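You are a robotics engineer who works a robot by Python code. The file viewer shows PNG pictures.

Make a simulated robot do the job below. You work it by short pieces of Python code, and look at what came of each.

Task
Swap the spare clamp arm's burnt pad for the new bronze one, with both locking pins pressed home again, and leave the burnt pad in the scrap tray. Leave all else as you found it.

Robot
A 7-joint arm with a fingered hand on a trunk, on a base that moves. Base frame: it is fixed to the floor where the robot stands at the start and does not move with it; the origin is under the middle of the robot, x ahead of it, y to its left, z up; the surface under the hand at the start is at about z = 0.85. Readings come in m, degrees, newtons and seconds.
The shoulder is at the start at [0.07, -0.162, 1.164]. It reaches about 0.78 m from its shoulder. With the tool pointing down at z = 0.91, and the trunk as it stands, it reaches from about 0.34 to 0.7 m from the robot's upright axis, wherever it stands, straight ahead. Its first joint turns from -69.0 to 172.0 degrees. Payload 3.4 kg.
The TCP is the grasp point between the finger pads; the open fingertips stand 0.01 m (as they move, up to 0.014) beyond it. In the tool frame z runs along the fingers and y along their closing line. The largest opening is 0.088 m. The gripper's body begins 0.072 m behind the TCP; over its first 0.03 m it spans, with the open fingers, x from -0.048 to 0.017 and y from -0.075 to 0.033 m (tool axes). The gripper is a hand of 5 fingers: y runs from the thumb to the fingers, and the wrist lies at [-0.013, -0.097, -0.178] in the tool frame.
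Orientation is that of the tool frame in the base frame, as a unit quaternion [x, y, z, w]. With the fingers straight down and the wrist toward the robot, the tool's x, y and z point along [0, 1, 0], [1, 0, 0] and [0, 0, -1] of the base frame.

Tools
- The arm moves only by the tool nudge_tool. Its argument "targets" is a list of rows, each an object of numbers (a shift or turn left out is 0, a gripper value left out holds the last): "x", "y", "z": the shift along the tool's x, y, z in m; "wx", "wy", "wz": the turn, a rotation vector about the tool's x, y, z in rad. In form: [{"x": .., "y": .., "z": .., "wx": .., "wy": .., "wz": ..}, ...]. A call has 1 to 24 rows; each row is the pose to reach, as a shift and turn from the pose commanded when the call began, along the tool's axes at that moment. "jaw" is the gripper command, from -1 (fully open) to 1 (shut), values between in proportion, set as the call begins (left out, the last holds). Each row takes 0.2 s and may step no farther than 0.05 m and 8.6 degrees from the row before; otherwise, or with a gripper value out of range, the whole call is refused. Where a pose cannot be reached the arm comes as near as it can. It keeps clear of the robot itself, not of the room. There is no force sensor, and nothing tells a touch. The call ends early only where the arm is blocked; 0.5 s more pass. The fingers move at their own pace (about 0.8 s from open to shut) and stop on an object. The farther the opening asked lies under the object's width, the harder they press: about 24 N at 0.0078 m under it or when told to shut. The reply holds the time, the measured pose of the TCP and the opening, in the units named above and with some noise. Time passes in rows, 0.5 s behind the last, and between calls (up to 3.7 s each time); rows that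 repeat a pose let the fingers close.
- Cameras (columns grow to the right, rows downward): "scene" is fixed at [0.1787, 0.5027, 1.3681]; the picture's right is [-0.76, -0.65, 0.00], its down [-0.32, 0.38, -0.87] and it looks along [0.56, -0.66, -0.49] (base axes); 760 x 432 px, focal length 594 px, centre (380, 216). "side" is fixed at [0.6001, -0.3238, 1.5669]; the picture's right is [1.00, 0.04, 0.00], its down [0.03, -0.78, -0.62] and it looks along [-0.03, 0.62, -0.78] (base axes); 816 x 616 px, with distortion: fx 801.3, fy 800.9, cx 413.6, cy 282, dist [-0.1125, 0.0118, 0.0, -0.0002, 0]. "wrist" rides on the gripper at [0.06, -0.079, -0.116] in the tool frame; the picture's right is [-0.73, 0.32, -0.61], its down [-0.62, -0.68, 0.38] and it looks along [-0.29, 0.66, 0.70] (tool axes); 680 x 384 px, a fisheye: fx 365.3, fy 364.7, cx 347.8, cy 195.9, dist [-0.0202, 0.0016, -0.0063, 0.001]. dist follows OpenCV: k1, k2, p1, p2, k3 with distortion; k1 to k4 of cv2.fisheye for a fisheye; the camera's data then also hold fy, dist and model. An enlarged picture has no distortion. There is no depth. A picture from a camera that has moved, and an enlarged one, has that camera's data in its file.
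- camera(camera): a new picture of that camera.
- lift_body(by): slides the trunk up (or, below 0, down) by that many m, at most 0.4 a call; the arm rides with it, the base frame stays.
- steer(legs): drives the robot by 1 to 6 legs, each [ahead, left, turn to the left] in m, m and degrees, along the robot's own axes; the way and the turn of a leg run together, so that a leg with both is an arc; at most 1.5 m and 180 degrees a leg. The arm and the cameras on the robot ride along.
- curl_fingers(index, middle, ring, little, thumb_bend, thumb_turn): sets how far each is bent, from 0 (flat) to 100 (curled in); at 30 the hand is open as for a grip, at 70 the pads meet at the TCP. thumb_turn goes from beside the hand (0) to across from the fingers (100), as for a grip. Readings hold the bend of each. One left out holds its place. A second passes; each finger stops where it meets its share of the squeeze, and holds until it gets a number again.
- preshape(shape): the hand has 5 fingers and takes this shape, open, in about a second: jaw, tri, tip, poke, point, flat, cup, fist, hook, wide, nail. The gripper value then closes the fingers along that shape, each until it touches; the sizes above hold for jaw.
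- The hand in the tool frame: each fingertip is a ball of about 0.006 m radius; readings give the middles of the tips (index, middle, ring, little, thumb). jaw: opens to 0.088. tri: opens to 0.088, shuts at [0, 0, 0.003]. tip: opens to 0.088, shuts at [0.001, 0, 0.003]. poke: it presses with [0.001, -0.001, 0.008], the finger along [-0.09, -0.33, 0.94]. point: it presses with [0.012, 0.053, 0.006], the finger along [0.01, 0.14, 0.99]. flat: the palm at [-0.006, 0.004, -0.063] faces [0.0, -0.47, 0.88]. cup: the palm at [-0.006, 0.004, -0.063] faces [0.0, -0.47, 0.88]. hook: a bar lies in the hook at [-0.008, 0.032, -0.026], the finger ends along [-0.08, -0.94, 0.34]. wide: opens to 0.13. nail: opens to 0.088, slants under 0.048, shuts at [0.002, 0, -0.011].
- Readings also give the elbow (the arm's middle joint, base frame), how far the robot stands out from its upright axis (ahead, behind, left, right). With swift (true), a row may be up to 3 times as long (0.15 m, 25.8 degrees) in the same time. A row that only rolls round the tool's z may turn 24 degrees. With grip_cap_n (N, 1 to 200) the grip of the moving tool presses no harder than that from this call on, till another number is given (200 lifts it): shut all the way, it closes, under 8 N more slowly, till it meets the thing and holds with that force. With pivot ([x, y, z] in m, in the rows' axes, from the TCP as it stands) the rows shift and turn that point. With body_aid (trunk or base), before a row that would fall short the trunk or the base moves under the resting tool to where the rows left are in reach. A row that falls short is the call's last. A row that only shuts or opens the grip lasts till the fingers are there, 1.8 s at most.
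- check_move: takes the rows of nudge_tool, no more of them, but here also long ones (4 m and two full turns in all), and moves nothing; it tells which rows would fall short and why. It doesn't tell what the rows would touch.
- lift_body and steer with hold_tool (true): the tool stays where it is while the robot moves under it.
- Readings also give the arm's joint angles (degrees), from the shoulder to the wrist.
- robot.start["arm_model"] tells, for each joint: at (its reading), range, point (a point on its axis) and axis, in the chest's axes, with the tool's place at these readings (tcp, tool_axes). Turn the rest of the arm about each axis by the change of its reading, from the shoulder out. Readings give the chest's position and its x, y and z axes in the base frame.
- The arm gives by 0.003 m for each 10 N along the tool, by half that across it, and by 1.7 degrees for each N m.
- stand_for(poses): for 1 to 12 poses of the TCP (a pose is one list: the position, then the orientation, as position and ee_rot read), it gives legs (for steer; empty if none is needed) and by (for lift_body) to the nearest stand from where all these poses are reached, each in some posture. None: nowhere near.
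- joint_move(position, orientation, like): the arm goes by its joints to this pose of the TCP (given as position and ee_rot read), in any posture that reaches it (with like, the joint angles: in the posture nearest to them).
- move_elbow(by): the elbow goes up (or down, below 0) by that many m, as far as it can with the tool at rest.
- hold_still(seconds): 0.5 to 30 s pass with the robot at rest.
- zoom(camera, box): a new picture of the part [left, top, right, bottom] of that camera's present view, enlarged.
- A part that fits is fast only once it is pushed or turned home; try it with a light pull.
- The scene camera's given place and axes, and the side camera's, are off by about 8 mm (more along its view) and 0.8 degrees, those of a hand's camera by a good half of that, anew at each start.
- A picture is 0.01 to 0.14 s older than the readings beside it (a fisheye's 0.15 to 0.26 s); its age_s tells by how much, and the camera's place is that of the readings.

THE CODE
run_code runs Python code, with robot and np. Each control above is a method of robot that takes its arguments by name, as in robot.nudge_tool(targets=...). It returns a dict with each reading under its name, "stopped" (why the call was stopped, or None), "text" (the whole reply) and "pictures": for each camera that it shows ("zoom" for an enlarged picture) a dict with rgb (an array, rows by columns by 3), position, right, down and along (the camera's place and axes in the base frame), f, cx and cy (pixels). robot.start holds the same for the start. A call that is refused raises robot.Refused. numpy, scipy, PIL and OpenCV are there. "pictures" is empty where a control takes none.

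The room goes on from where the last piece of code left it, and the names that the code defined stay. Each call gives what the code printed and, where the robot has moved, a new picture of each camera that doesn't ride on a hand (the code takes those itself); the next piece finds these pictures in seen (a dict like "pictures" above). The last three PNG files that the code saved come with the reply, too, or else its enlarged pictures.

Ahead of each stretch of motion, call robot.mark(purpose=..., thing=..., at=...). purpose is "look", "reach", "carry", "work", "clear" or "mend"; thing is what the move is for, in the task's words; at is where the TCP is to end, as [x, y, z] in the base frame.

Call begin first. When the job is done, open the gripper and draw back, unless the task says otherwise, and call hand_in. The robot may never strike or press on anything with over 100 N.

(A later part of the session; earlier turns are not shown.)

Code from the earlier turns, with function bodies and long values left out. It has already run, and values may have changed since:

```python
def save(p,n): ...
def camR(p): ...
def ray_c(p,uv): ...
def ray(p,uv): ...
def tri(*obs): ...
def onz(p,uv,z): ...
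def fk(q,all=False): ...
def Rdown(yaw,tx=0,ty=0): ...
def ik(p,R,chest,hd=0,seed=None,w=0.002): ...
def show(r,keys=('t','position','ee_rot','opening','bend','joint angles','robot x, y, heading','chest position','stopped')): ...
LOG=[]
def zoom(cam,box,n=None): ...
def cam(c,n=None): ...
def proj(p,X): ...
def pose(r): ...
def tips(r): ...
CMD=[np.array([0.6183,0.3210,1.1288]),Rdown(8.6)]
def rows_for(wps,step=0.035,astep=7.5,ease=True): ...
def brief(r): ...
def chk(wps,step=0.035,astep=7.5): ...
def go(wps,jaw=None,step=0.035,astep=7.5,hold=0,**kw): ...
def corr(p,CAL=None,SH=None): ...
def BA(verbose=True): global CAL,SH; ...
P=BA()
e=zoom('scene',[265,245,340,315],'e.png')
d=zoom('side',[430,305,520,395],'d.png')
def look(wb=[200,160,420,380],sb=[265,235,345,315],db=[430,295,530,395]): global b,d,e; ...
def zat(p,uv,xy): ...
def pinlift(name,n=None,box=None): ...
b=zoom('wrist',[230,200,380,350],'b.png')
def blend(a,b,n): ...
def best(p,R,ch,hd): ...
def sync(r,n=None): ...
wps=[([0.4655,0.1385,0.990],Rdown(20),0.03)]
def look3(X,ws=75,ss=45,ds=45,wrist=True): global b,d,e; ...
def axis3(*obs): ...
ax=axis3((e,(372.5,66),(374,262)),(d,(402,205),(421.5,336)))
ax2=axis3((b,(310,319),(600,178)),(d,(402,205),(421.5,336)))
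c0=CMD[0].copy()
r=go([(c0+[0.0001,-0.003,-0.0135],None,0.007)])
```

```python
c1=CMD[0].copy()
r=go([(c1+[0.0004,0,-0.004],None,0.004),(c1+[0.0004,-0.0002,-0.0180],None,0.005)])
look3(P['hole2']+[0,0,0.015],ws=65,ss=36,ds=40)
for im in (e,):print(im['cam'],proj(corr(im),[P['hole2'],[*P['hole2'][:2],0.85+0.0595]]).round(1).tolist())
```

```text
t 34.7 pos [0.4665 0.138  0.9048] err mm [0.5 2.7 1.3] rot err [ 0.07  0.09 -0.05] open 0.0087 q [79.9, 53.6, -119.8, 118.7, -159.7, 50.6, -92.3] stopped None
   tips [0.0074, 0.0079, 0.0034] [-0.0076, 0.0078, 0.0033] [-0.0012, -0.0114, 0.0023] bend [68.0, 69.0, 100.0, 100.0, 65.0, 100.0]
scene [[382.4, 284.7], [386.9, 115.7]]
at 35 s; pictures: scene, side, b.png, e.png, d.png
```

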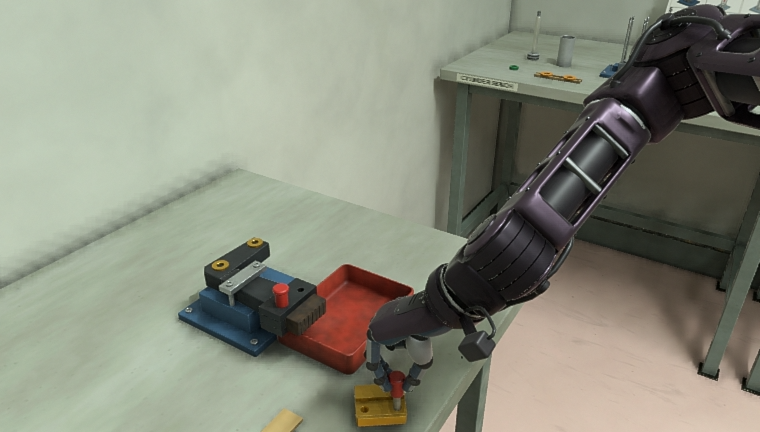

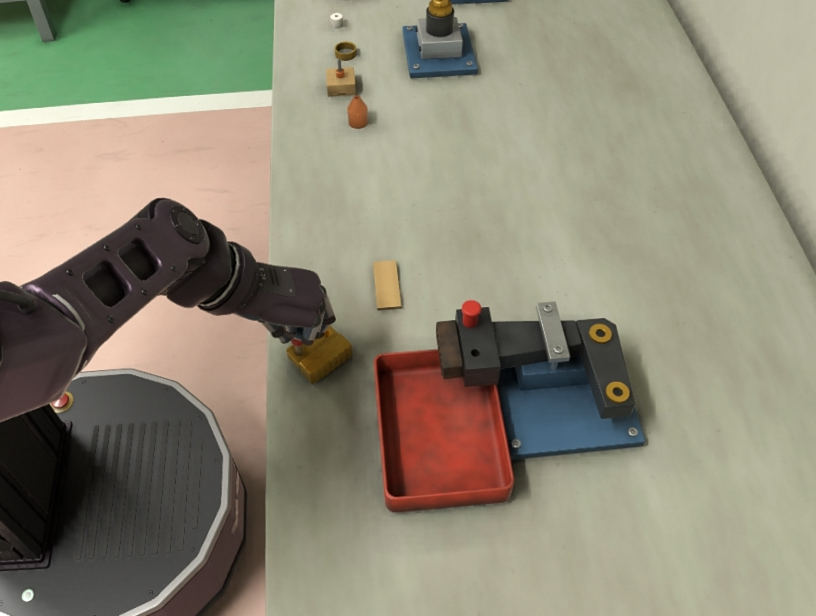

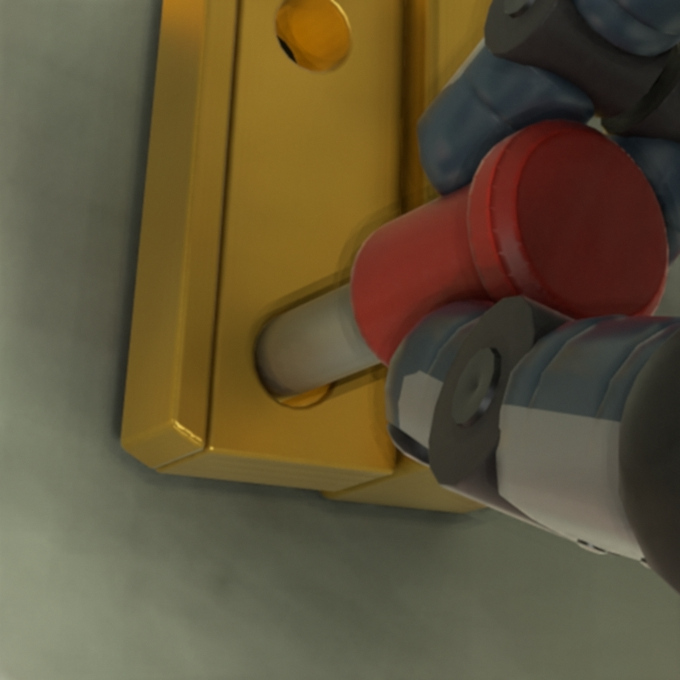

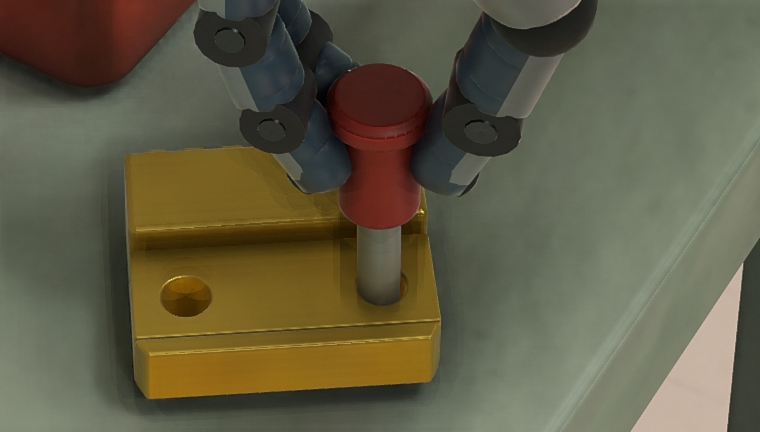

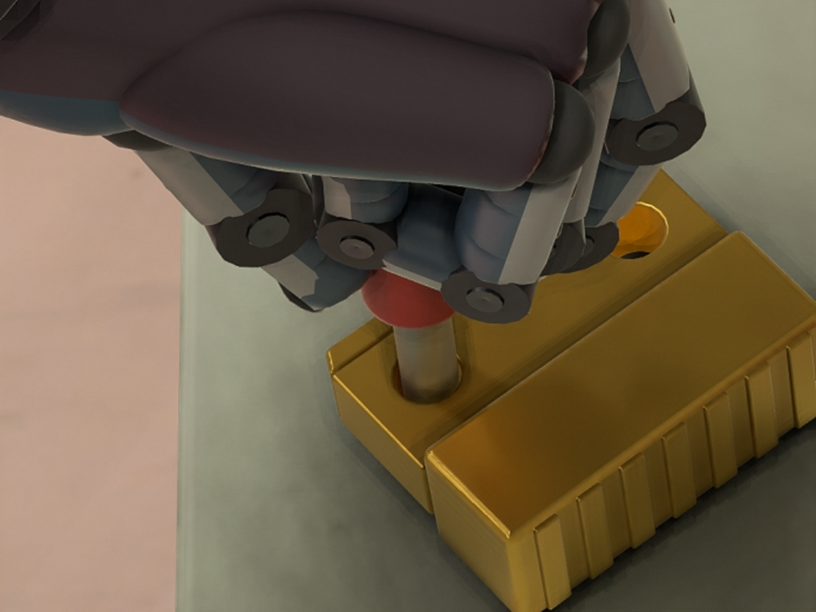

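```python
r=go([(CMD[0]+[-0.0004,-0.0006,-0.0025],None,0.004)])
robot.mark(purpose='clear',thing='locking pin',at=[0.466,0.135,0.94])
r=go([(CMD[0],)],jaw=0.25)
look3(P['hole2']+[0,0,0.02],ws=75,ss=36,ds=40)
for im in (e,):print(im['cam'],proj(corr(im),[P['hole2'],[*P['hole2'][:2],0.85+0.0595]]).round(1).tolist())
```

```text
t 35.4 pos [0.4657 0.1372 0.9025] err mm [0.1 2.5 1.5] rot err [ 0.16  0.03 -0.05] open 0.0087 q [79.5, 53.7, -119.8, 118.4, -160.2, 50.4, -92.1] stopped None
   tips [0.007, 0.0083, 0.0028] [-0.0085, 0.007, 0.003] [-0.0012, -0.0114, 0.0023] bend [69.0, 69.0, 100.0, 100.0, 65.0, 100.0]
t 36.9 pos [0.4645 0.1364 0.9013] err mm [-1.1  1.7  0.3] rot err [ 0.07  0.09 -0.05] open 0.0341 q [79.4, 53.6, -119.8, 118.3, -160.2, 50.3, -92.1] stopped None
   tips [0.0085, 0.0224, 0.0029] [-0.0076, 0.0234, 0.0033] [-0.0001, -0.0241, 0.0021] bend [55.0, 55.0, 95.0, 97.0, 54.0, 100.0]
scene [[382.4, 296.7], [386.9, 127.7]]
at 37 s; pictures: scene, side, b.png, e.png, d.png
```

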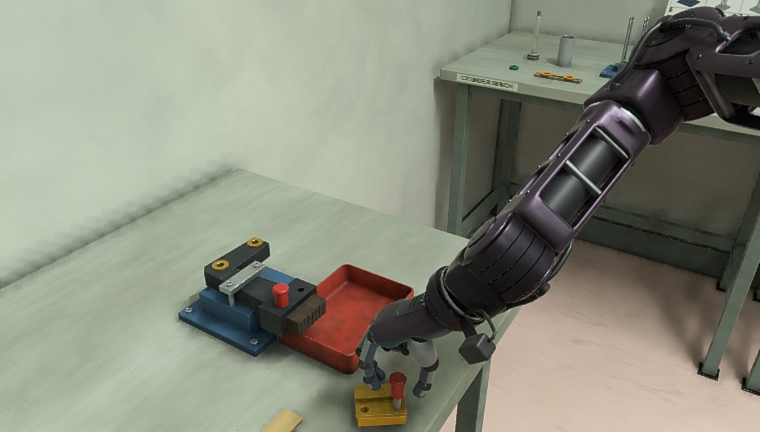

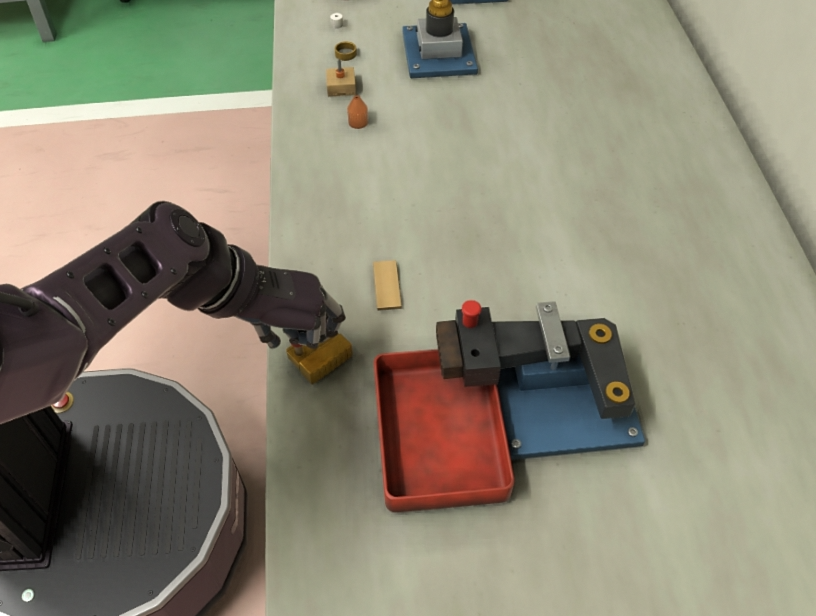

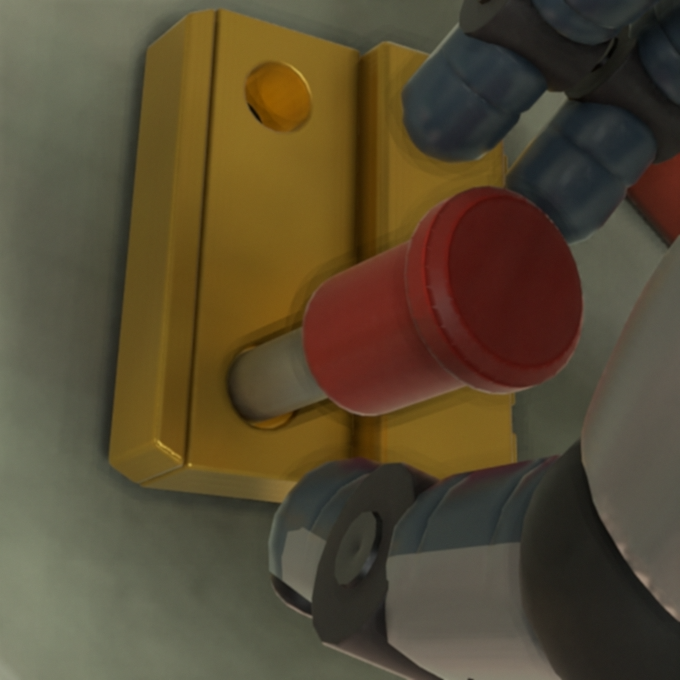

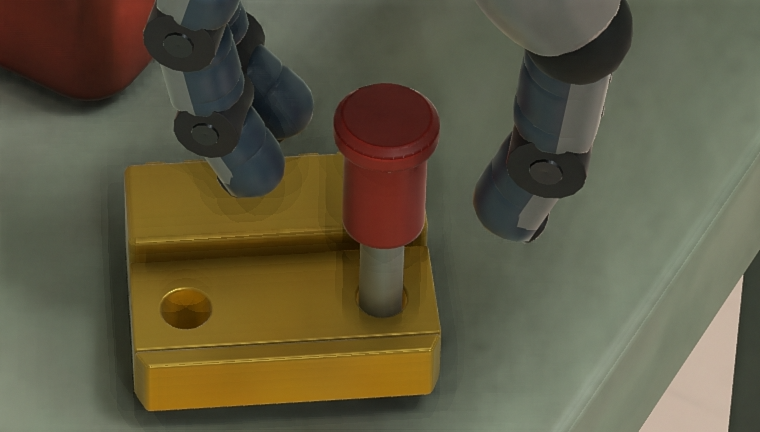

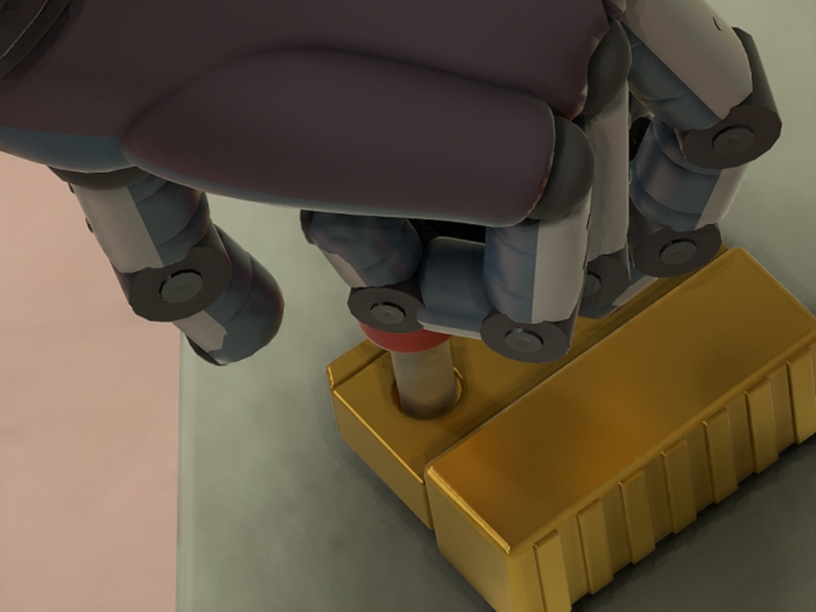

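```python
robot.mark(purpose='reach',thing='locking pin',at=[0.639,0.145,0.9385])
wps=[([0.4656,0.135,0.935],None,0.02),([0.50,0.137,0.965],Rdown(17)),([0.615,0.143,0.980],Rdown(8.5)),([0.6396,0.1443,0.965],None,0.02),([0.6396,0.1443,0.938],None,0.014)]
chk(wps);r=go(wps)
look3(P['pinL']-[0,0,0.005],ws=100,ss=40,ds=45)
for im in (b,e,d):print(im['cam'],proj(corr(im),[P['pinL']]).round(1).tolist(),proj(corr(im),tips(r))[[0,1,4]].round().tolist())
```

```text
12 every row is in reach
fingertips at the last pose, as now bent (base frame): [[0.66, 0.157, 0.935], [0.664, 0.142, 0.935], [0.637, 0.124, 0.985], [0.637, 0.115, 0.991], [0.616, 0.143, 0.936]]
t 40.5 pos [0.6403 0.1457 0.9396] err mm [0.7 1.4 1.6] rot err [ 0.01 -0.16  0.17] open 0.0341 q [84.1, 36.0, -114.4, 77.5, -128.5, 39.6, -111.6] stopped None
   tips [0.0085, 0.0224, 0.0029] [-0.0076, 0.0234, 0.0033] [-0.0001, -0.0241, 0.0021] bend [55.0, 55.0, 95.0, 96.0, 54.0, 100.0]
wrist [[366.0, 305.4]] [[329.0, 171.0], [409.0, 233.0], [257.0, 492.0]]
scene [[383.5, 201.0]] [[287.0, 225.0], [331.0, 189.0], [473.0, 272.0]]
side [[410.0, 288.9]] [[552.0, 280.0], [577.0, 370.0], [244.0, 350.0]]
at 40 s; pictures: scene, side, b.png, e.png, d.png
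```

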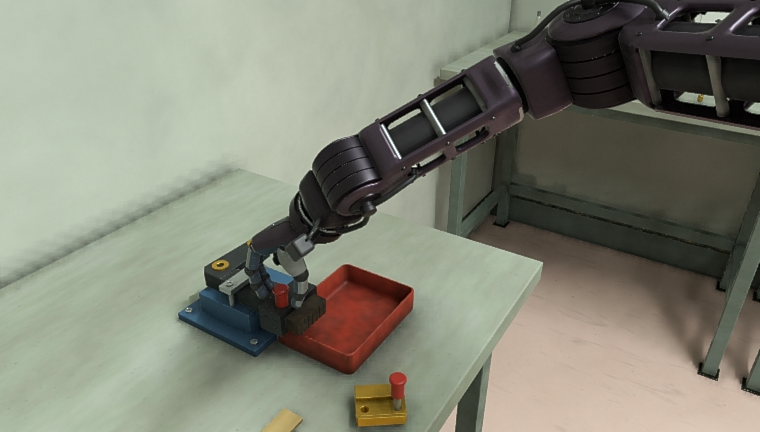

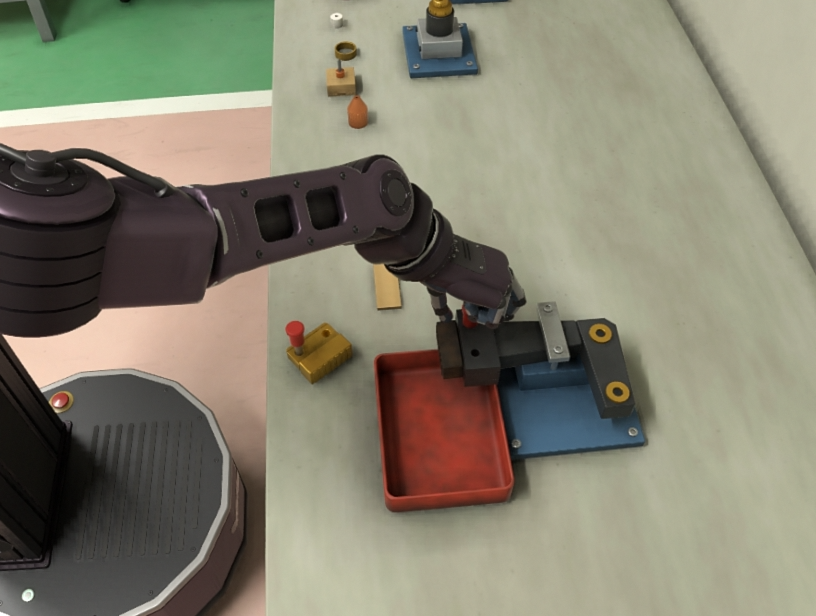

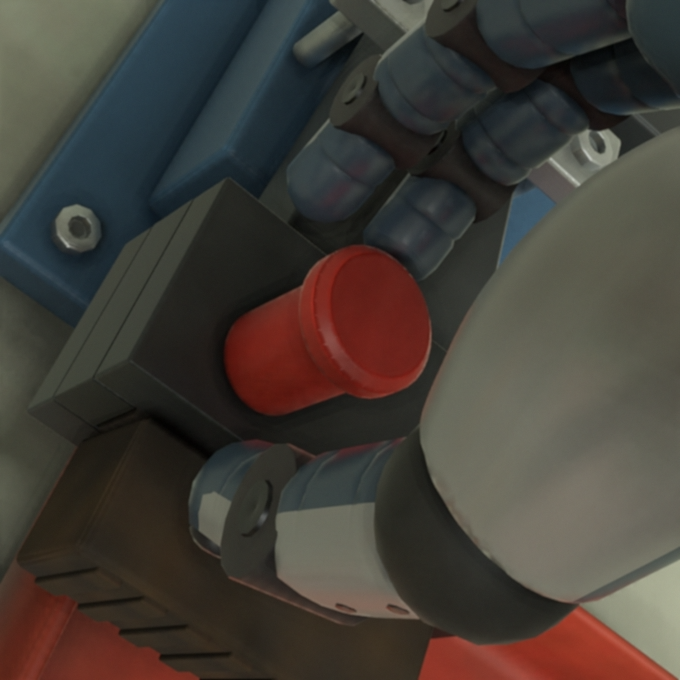

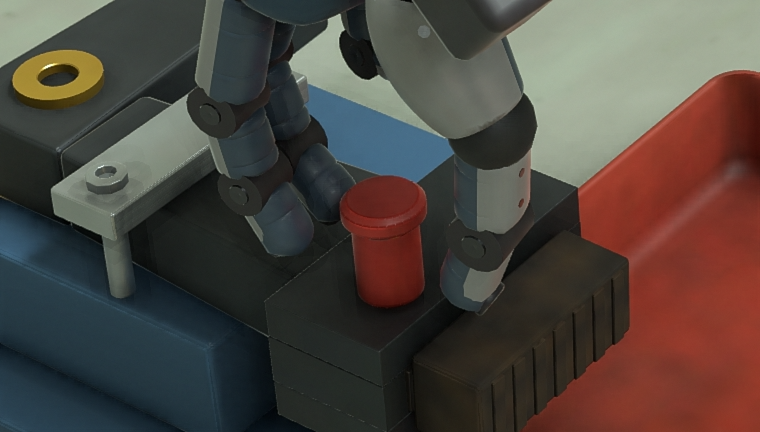

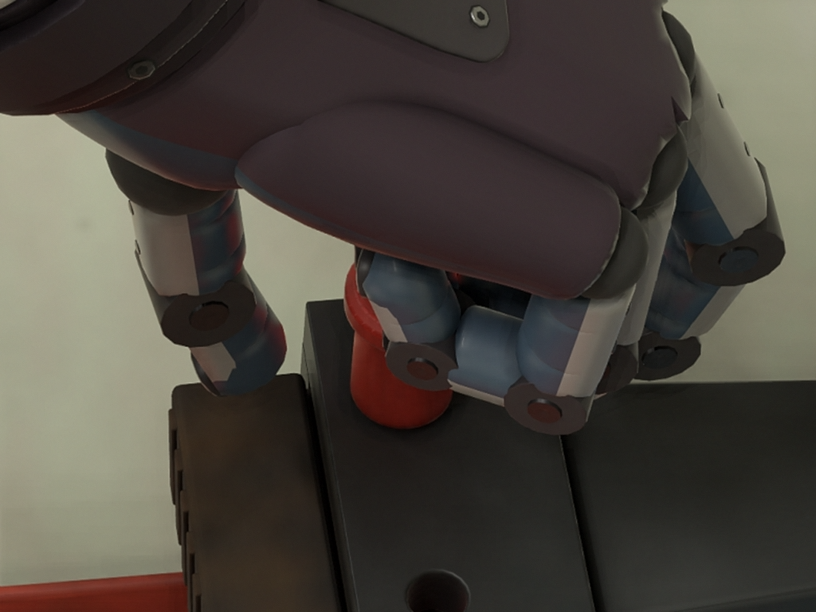

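```python
def intool(im,rr,uv,zt):
    p,R=pose(rr);o,dv=ray(corr(im),uv);o=R.T@(o-p);dv=R.T@dv;return o+dv*(zt-o[2])/dv[2]
now=intool(b,r,(378,311),-0.0085);print(now)
g=zoom('wrist',[200,160,420,380]);g['cam']='wrist';print('good',intool(g,r,(479,257),-0.009),intool(g,r,(474,257),-0.009))
```

```text
[-0.0009 -0.0001 -0.0085]
good [ 0.0015 -0.0002 -0.009 ] [ 0.0022 -0.0007 -0.009 ]
at 40 s; pictures: 137_zoom.png
```

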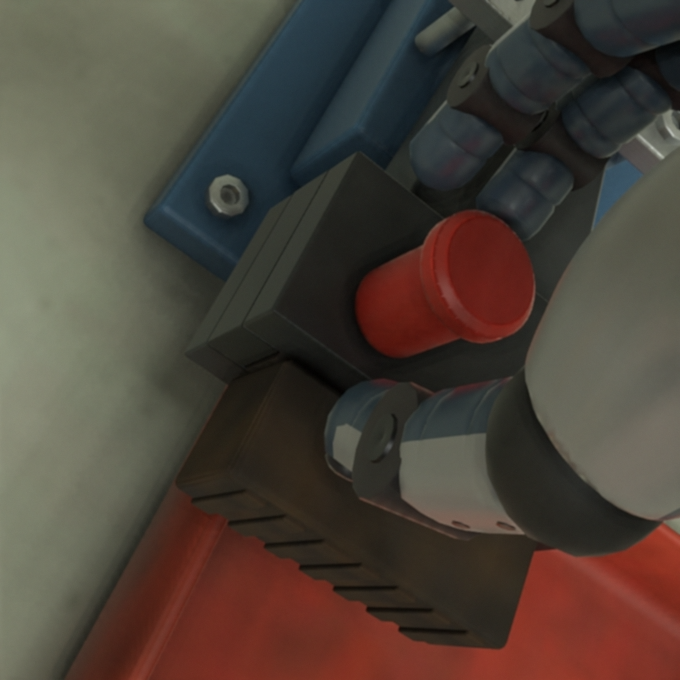

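```python
r=go([(CMD[0]+CMD[1]@[-0.0018,0,0.0008],None)],jaw=0.6)
r=go([(CMD[0],)],jaw=0.89,grip_cap_n=22,hold=1)
ft=np.array(r['fingertips'])
if abs(ft[0,1]-ft[1,1])<0.003:
    robot.mark(purpose='work',thing='locking pin',at=[0.640,0.143,0.985])
    cL=CMD[0].copy()
    r=go([(cL+[0,0,0.018],None,0.004)])
look([200,160,420,380],[245,245,325,325],[420,265,520,365])
```

```text
t 41.1 pos [0.6403 0.1443 0.939 ] err mm [0.4 1.8 1.8] rot err [ 0.01 -0.16  0.17] open 0.0234 q [84.0, 36.2, -114.4, 77.2, -128.3, 39.2, -112.0] stopped None
   tips [0.0072, 0.0171, 0.0034] [-0.0074, 0.0173, 0.0029] [-0.0004, -0.017, 0.0019] bend [60.0, 60.0, 95.0, 96.0, 60.0, 100.0]
t 42.7 pos [0.6405 0.1442 0.9376] err mm [0.6 1.7 0.4] rot err [-0.06 -0.25  0.17] open 0.0105 q [83.9, 36.2, -114.4, 77.2, -128.4, 39.3, -111.9] stopped None
   tips [0.0075, 0.0112, 0.0026] [-0.0075, 0.0072, 0.001] [0.0003, -0.0084, 0.0003] bend [66.0, 70.0, 100.0, 100.0, 65.0, 100.0]
at 43 s; pictures: scene, side, b.png, e.png, d.png
```

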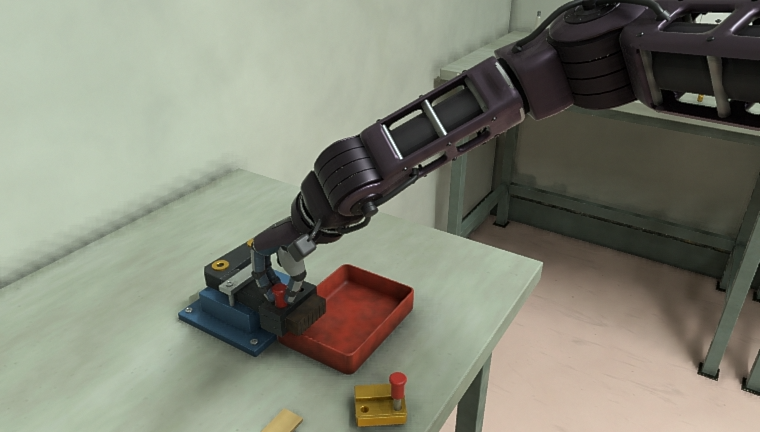

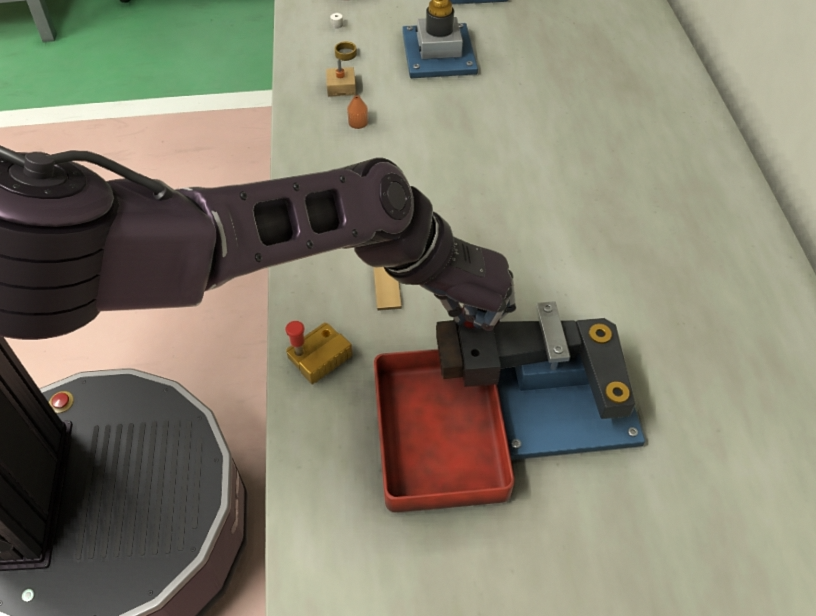

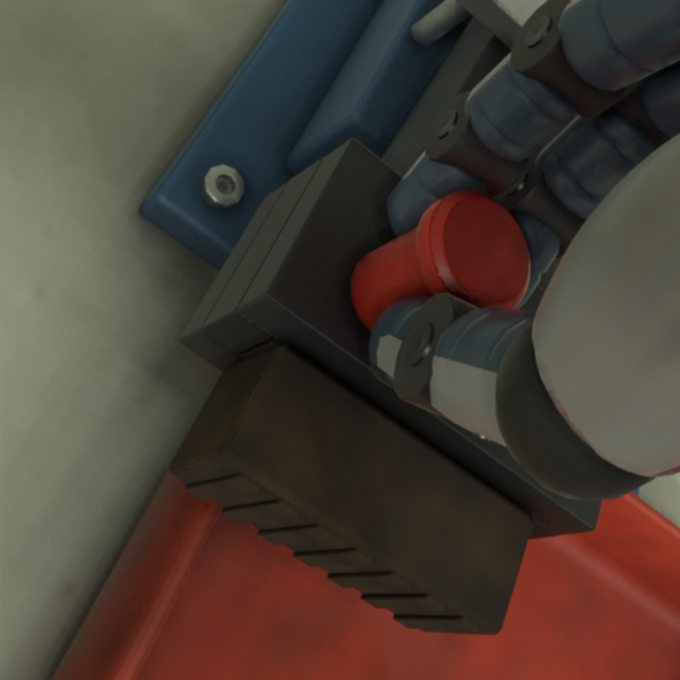

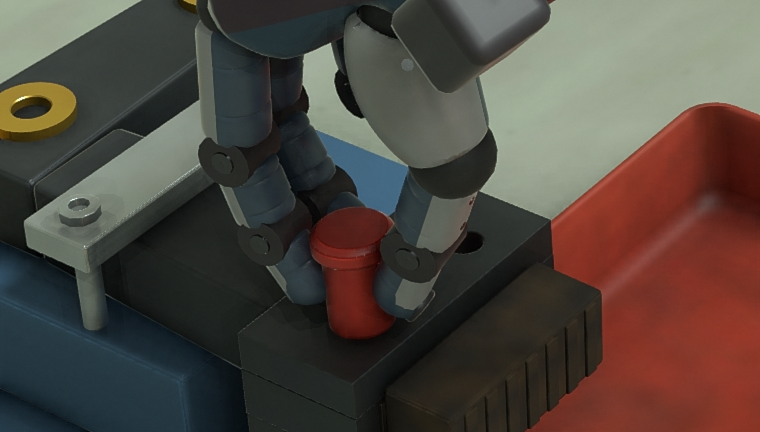

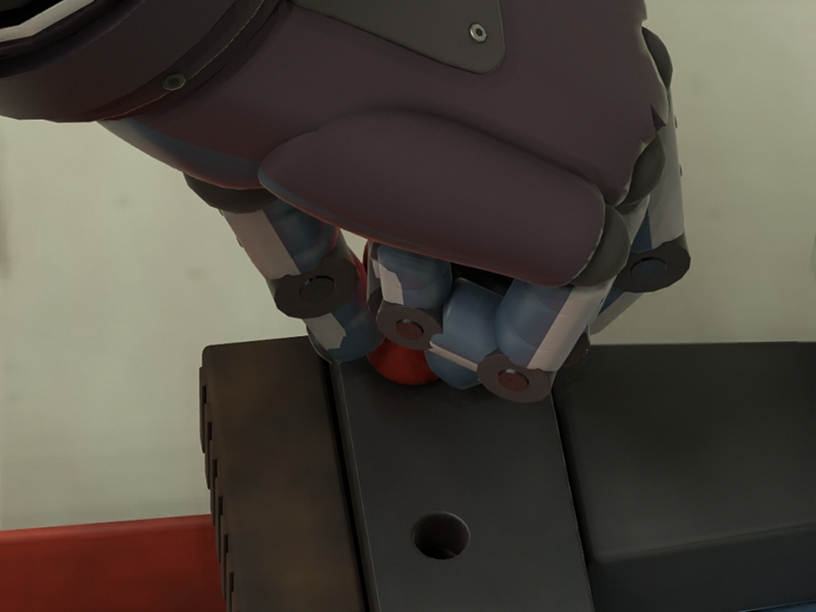

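```python
print(proj(corr(e),[P['pinL']]),intool(b,r,(481,241),-0.0098))
X=onz(corr(e),(352.5,229.5),0.9478);print(X-P['pinL'])
```

```text
[[356.5203 233.4086]] [ 0.002   0.0018 -0.0098]
[ 0.0017 -0.0003  0.    ]
at 43 s; pictures: none, as the robot has not moved
```

```python
robot.mark(purpose='work',thing='locking pin',at=[0.639,0.143,0.99])
cL=CMD[0]+[-0.0016,0.0004,0]
r=go([(cL+[0,0,0.001],None),(cL+[0,0,0.020],None,0.004)])
look([200,160,420,380],[245,245,325,325],[420,265,520,365])
print(proj(corr(e),[P['pinL']+[0,0,z] for z in (0,0.01,0.02)]))
```

```text
t 44.3 pos [0.6389 0.1438 0.961 ] err mm [0.6 0.9 3.8] rot err [-0.05 -0.41  0.1 ] open 0.0105 q [86.8, 37.5, -114.0, 80.6, -127.2, 41.9, -112.4] stopped None
   tips [0.0073, 0.0115, 0.0036] [-0.0082, 0.008, 0.0012] [0.0003, -0.0084, 0.0003] bend [65.0, 70.0, 100.0, 100.0, 65.0, 100.0]
[[356.5203 233.4086]
 [352.9237 196.637 ]
 [349.2759 159.342 ]]
at 44 s; pictures: scene, side, b.png, e.png, d.png
```

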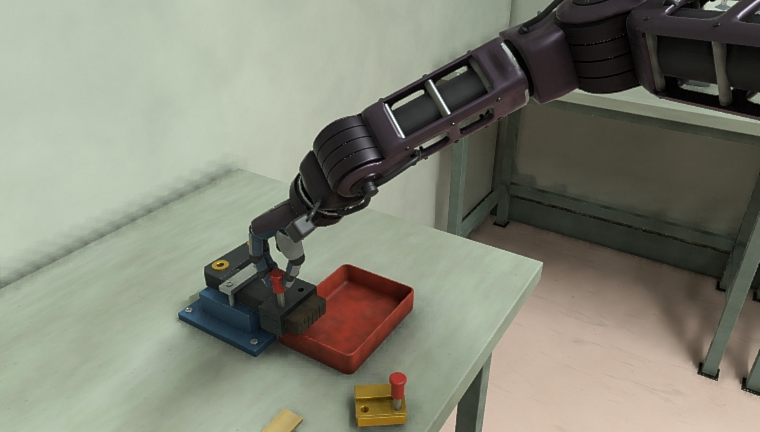

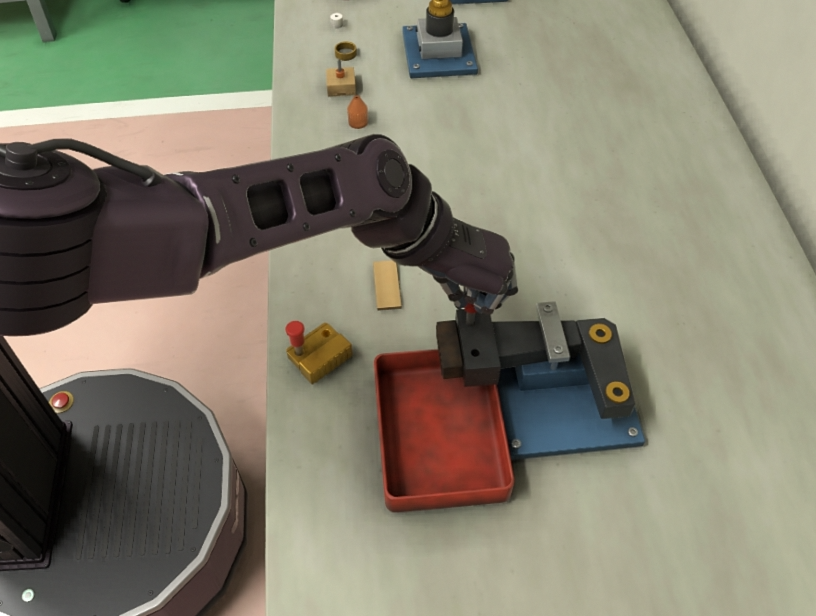

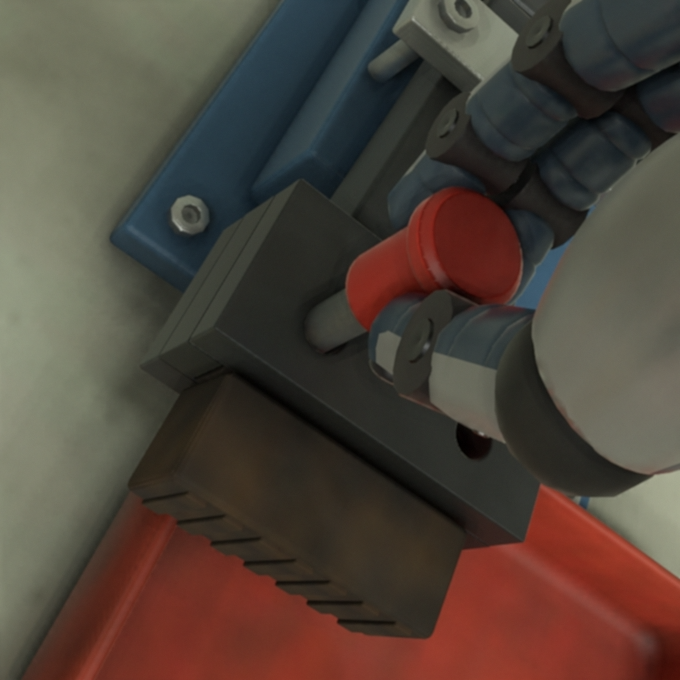

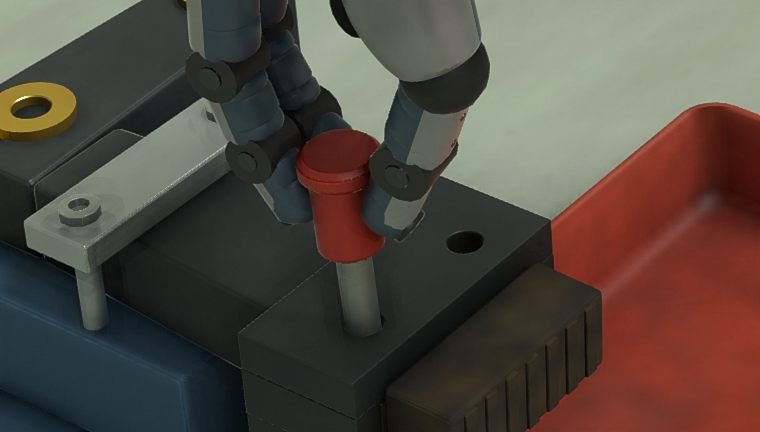

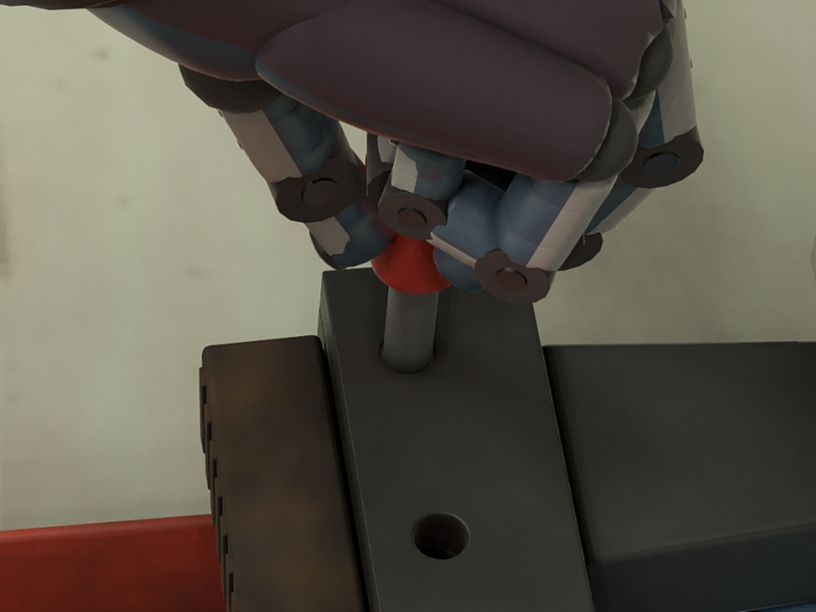

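```python
r=go([(cL+[-0.001,-0.0008,0.030],None,0.006),(cL+[-0.001,-0.0008,0.052],None,0.011)])
robot.mark(purpose='carry',thing='locking pin',at=[0.489,0.163,0.902])
wps=[([0.60,0.148,0.990],Rdown(5),0.03),([0.51,0.162,0.965],Rdown(-4),0.035),([0.4885,0.1625,0.947],Rdown(-5),0.02),([0.4885,0.1625,0.930],None,0.017)]
chk(wps);r=go(wps)
look3(P['hole1']+[0,0,0.025],ws=75,ss=38,ds=40)
for im in (b,e,d):print(im['cam'],proj(corr(im),[P['hole1'],P['hole1']+[0,0,0.013],P['hole1']+[0,0,0.045]]).round(1).tolist())
```

```text
t 45.5 pos [0.6369 0.1455 0.9898] err mm [-0.4  3.4  0.6] rot err [-0.06 -0.25  0.26] open 0.0105 q [90.3, 39.0, -113.4, 83.5, -123.7, 44.5, -114.7] stopped None
   tips [0.0085, 0.0103, 0.003] [-0.0066, 0.0092, 0.0015] [-0.0016, -0.0096, 0.0008] bend [65.0, 69.0, 100.0, 100.0, 65.0, 100.0]
8 every row is in reach
fingertips at the last pose, as now bent (base frame): [[0.5, 0.171, 0.927], [0.497, 0.157, 0.928], [0.483, 0.144, 0.985], [0.482, 0.134, 0.989], [0.48, 0.164, 0.929]]
t 47.7 pos [0.4883 0.1636 0.9295] err mm [-0.2  1.1 -0.5] rot err [-0.08 -0.08  0.22] open 0.0085 q [80.5, 42.2, -115.2, 116.1, -150.9, 73.1, -72.1] stopped None
   tips [0.0076, 0.0098, 0.003] [-0.0074, 0.0083, 0.002] [-0.0039, -0.0102, 0.0018] bend [67.0, 70.0, 100.0, 100.0, 66.0, 100.0]
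wrist [[272.5, 350.6], [319.7, 330.3], [458.6, 270.3]]
scene [[384.2, 314.4], [383.7, 266.5], [382.2, 144.2]]
side [[425.6, 413.3], [418.1, 359.2], [398.8, 220.2]]
at 48 s; pictures: scene, side, b.png, e.png, d.png
```

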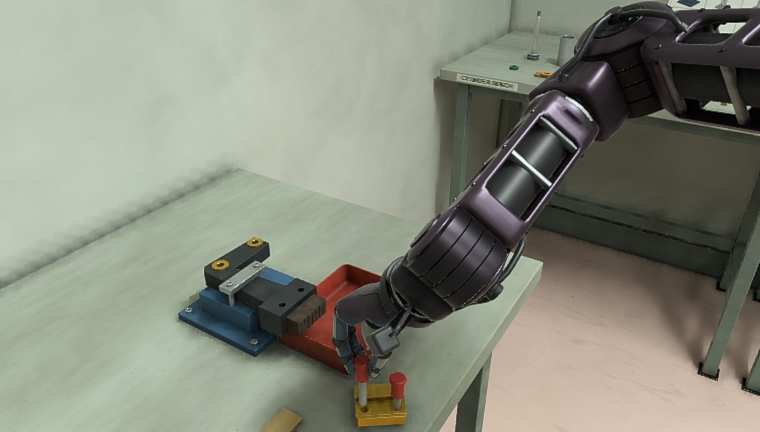

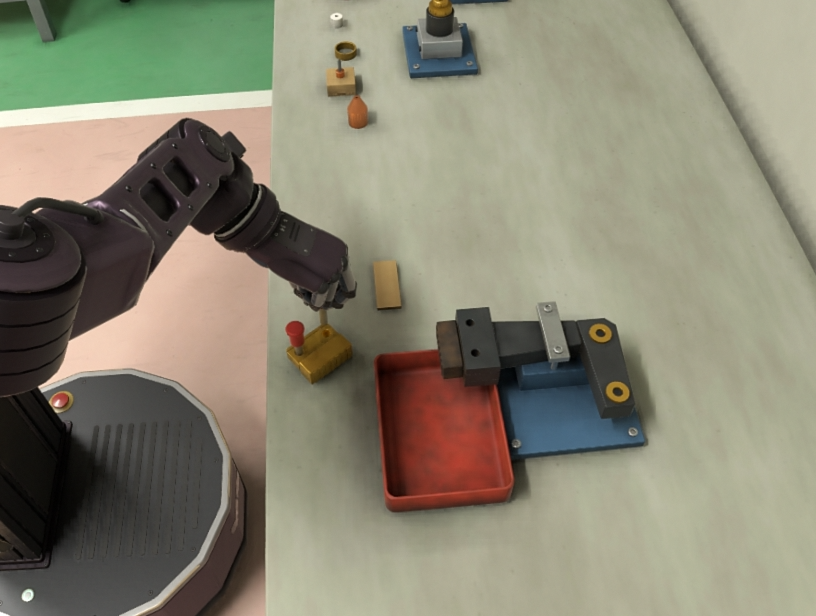

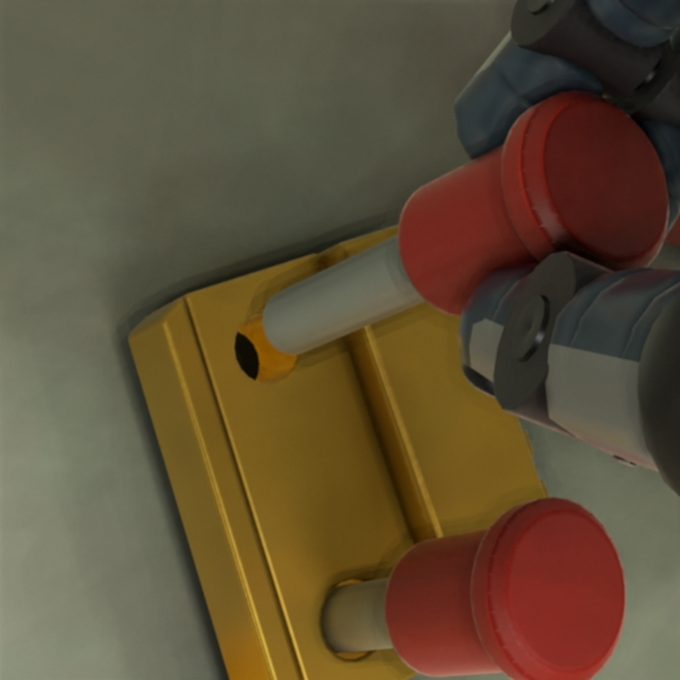

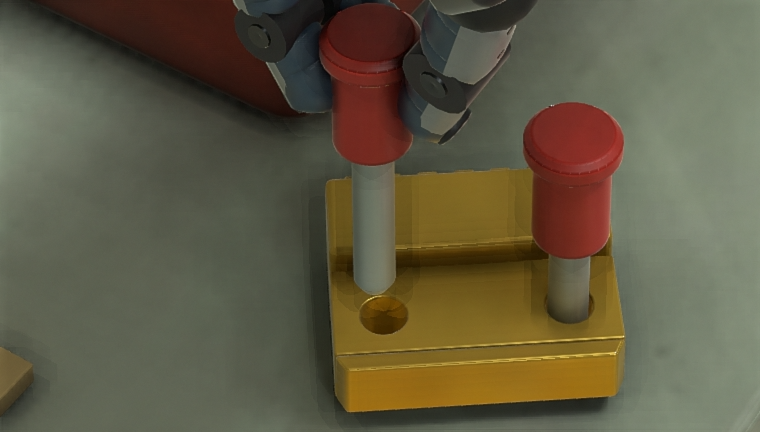

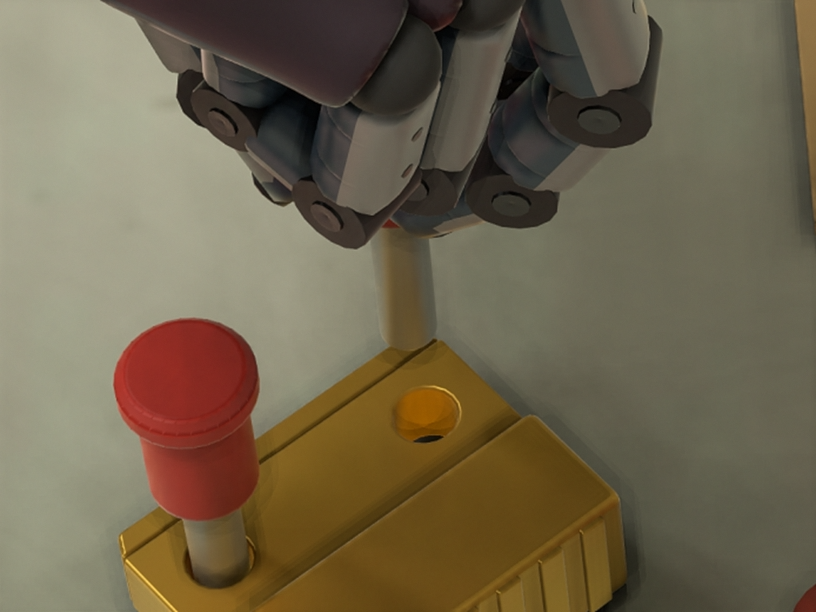

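```python
X,er=tri((corr(e),(374.5,276)),(corr(d),(409,328)));print(X,er,X-P['hole1'])
ax=axis3((e,(369,33),(374.5,276)),(d,(402,240),(409,328)));print(ax(0.92),ax(X[2]))
print('wrist',onz(corr(b),(294,323),X[2])-onz(corr(b),(267,349),0.867))
dlt=P['hole1']-X
r=go([(CMD[0]+[dlt[0],dlt[1],dlt[2]+0.0055],None,0.007)])
look3(P['hole1']+[0,0,0.015],ws=55,ss=30,ds=30)
for im in (b,e,d):print(im['cam'],proj(corr(im),[P['hole1'],P['hole1']+[0,0,0.005],P['hole1']+[0,0,0.035]]).round(1).tolist())
```

```text
[0.4878 0.169  0.8819] [0.0001 0.0001] [-0.0015  0.0041  0.0148]
[0.4892 0.168  0.92  ] [0.4876 0.1694 0.8819]
wrist [-0.0015  0.0035  0.0149]
t 48.6 pos [0.4891 0.1619 0.9227] err mm [-0.9  3.5  2. ] rot err [-0.08 -0.08  0.22] open 0.0097 q [79.4, 42.3, -115.6, 114.8, -152.1, 71.8, -72.0] stopped None
   tips [0.0076, 0.0098, 0.003] [-0.0064, 0.0073, 0.002] [-0.0005, -0.0107, 0.0021] bend [65.0, 70.0, 100.0, 100.0, 65.0, 100.0]
wrist [[286.4, 356.3], [311.9, 344.6], [488.2, 263.9]]
scene [[385.4, 290.3], [385.2, 267.1], [383.4, 123.8]]
side [[420.7, 388.9], [416.9, 361.4], [393.2, 190.8]]
at 49 s; pictures: scene, side, b.png, e.png, d.png
```

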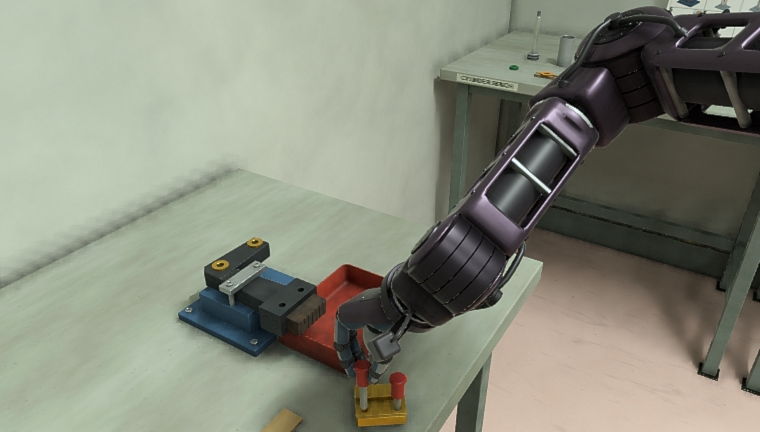

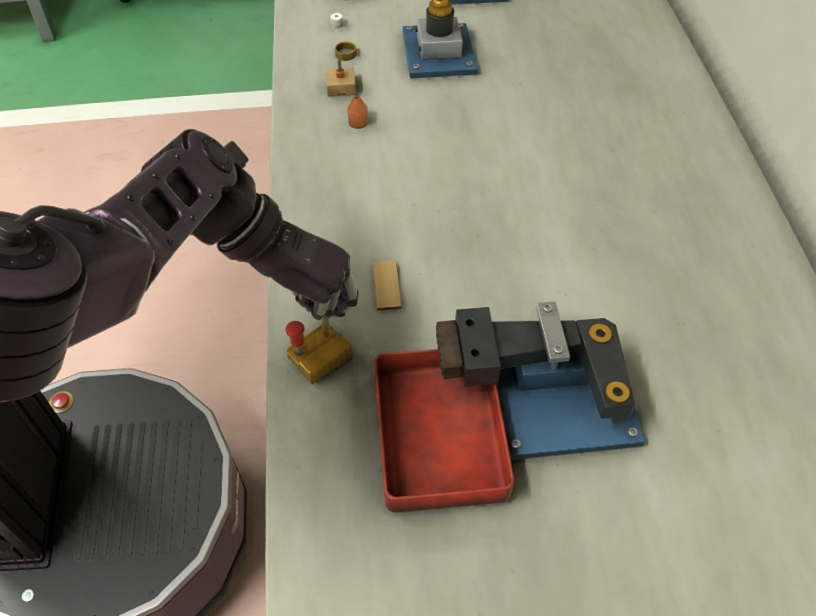

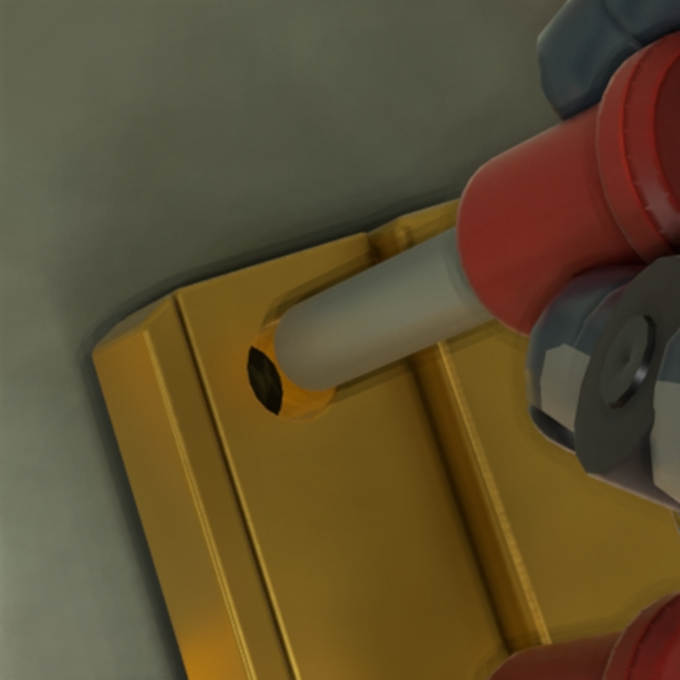

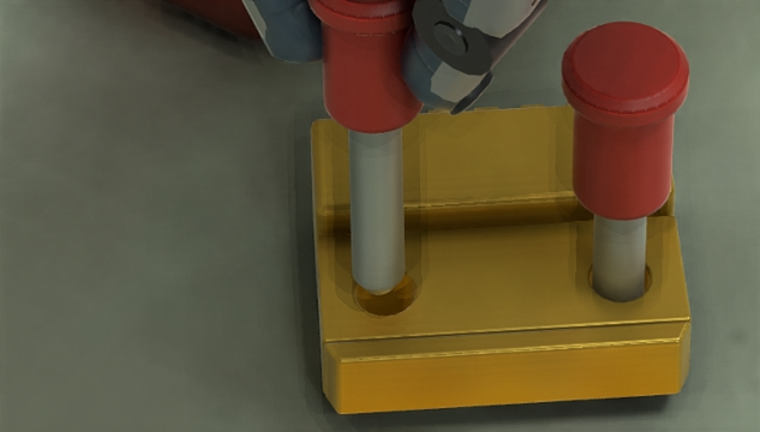

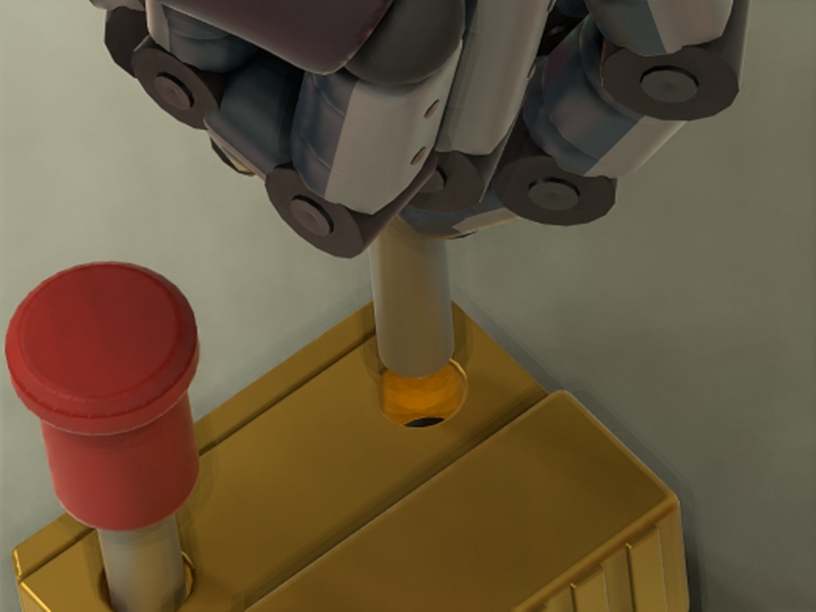

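```python
c1=CMD[0].copy()
r=go([(c1+[0.0,-0.0018,-0.0015],None,0.004),(c1+[0.0,-0.0018,-0.006],None,0.0045),(c1+[-0.0006,-0.0014,-0.0205],None,0.005)])
look3(P['hole1']+[0,0,0.02],ws=75,ss=36,ds=40)
```

```text
t 50.0 pos [0.4903 0.1585 0.9012] err mm [0.9 1.5 1. ] rot err [-0.17 -0.15  0.22] open 0.0097 q [76.7, 41.7, -116.2, 112.2, -154.8, 70.0, -71.1] stopped None
   tips [0.0086, 0.0105, 0.003] [-0.0064, 0.0073, 0.002] [-0.0001, -0.0102, 0.0016] bend [65.0, 70.0, 100.0, 100.0, 66.0, 100.0]
at 50 s; pictures: scene, side, b.png, e.png, d.png
```

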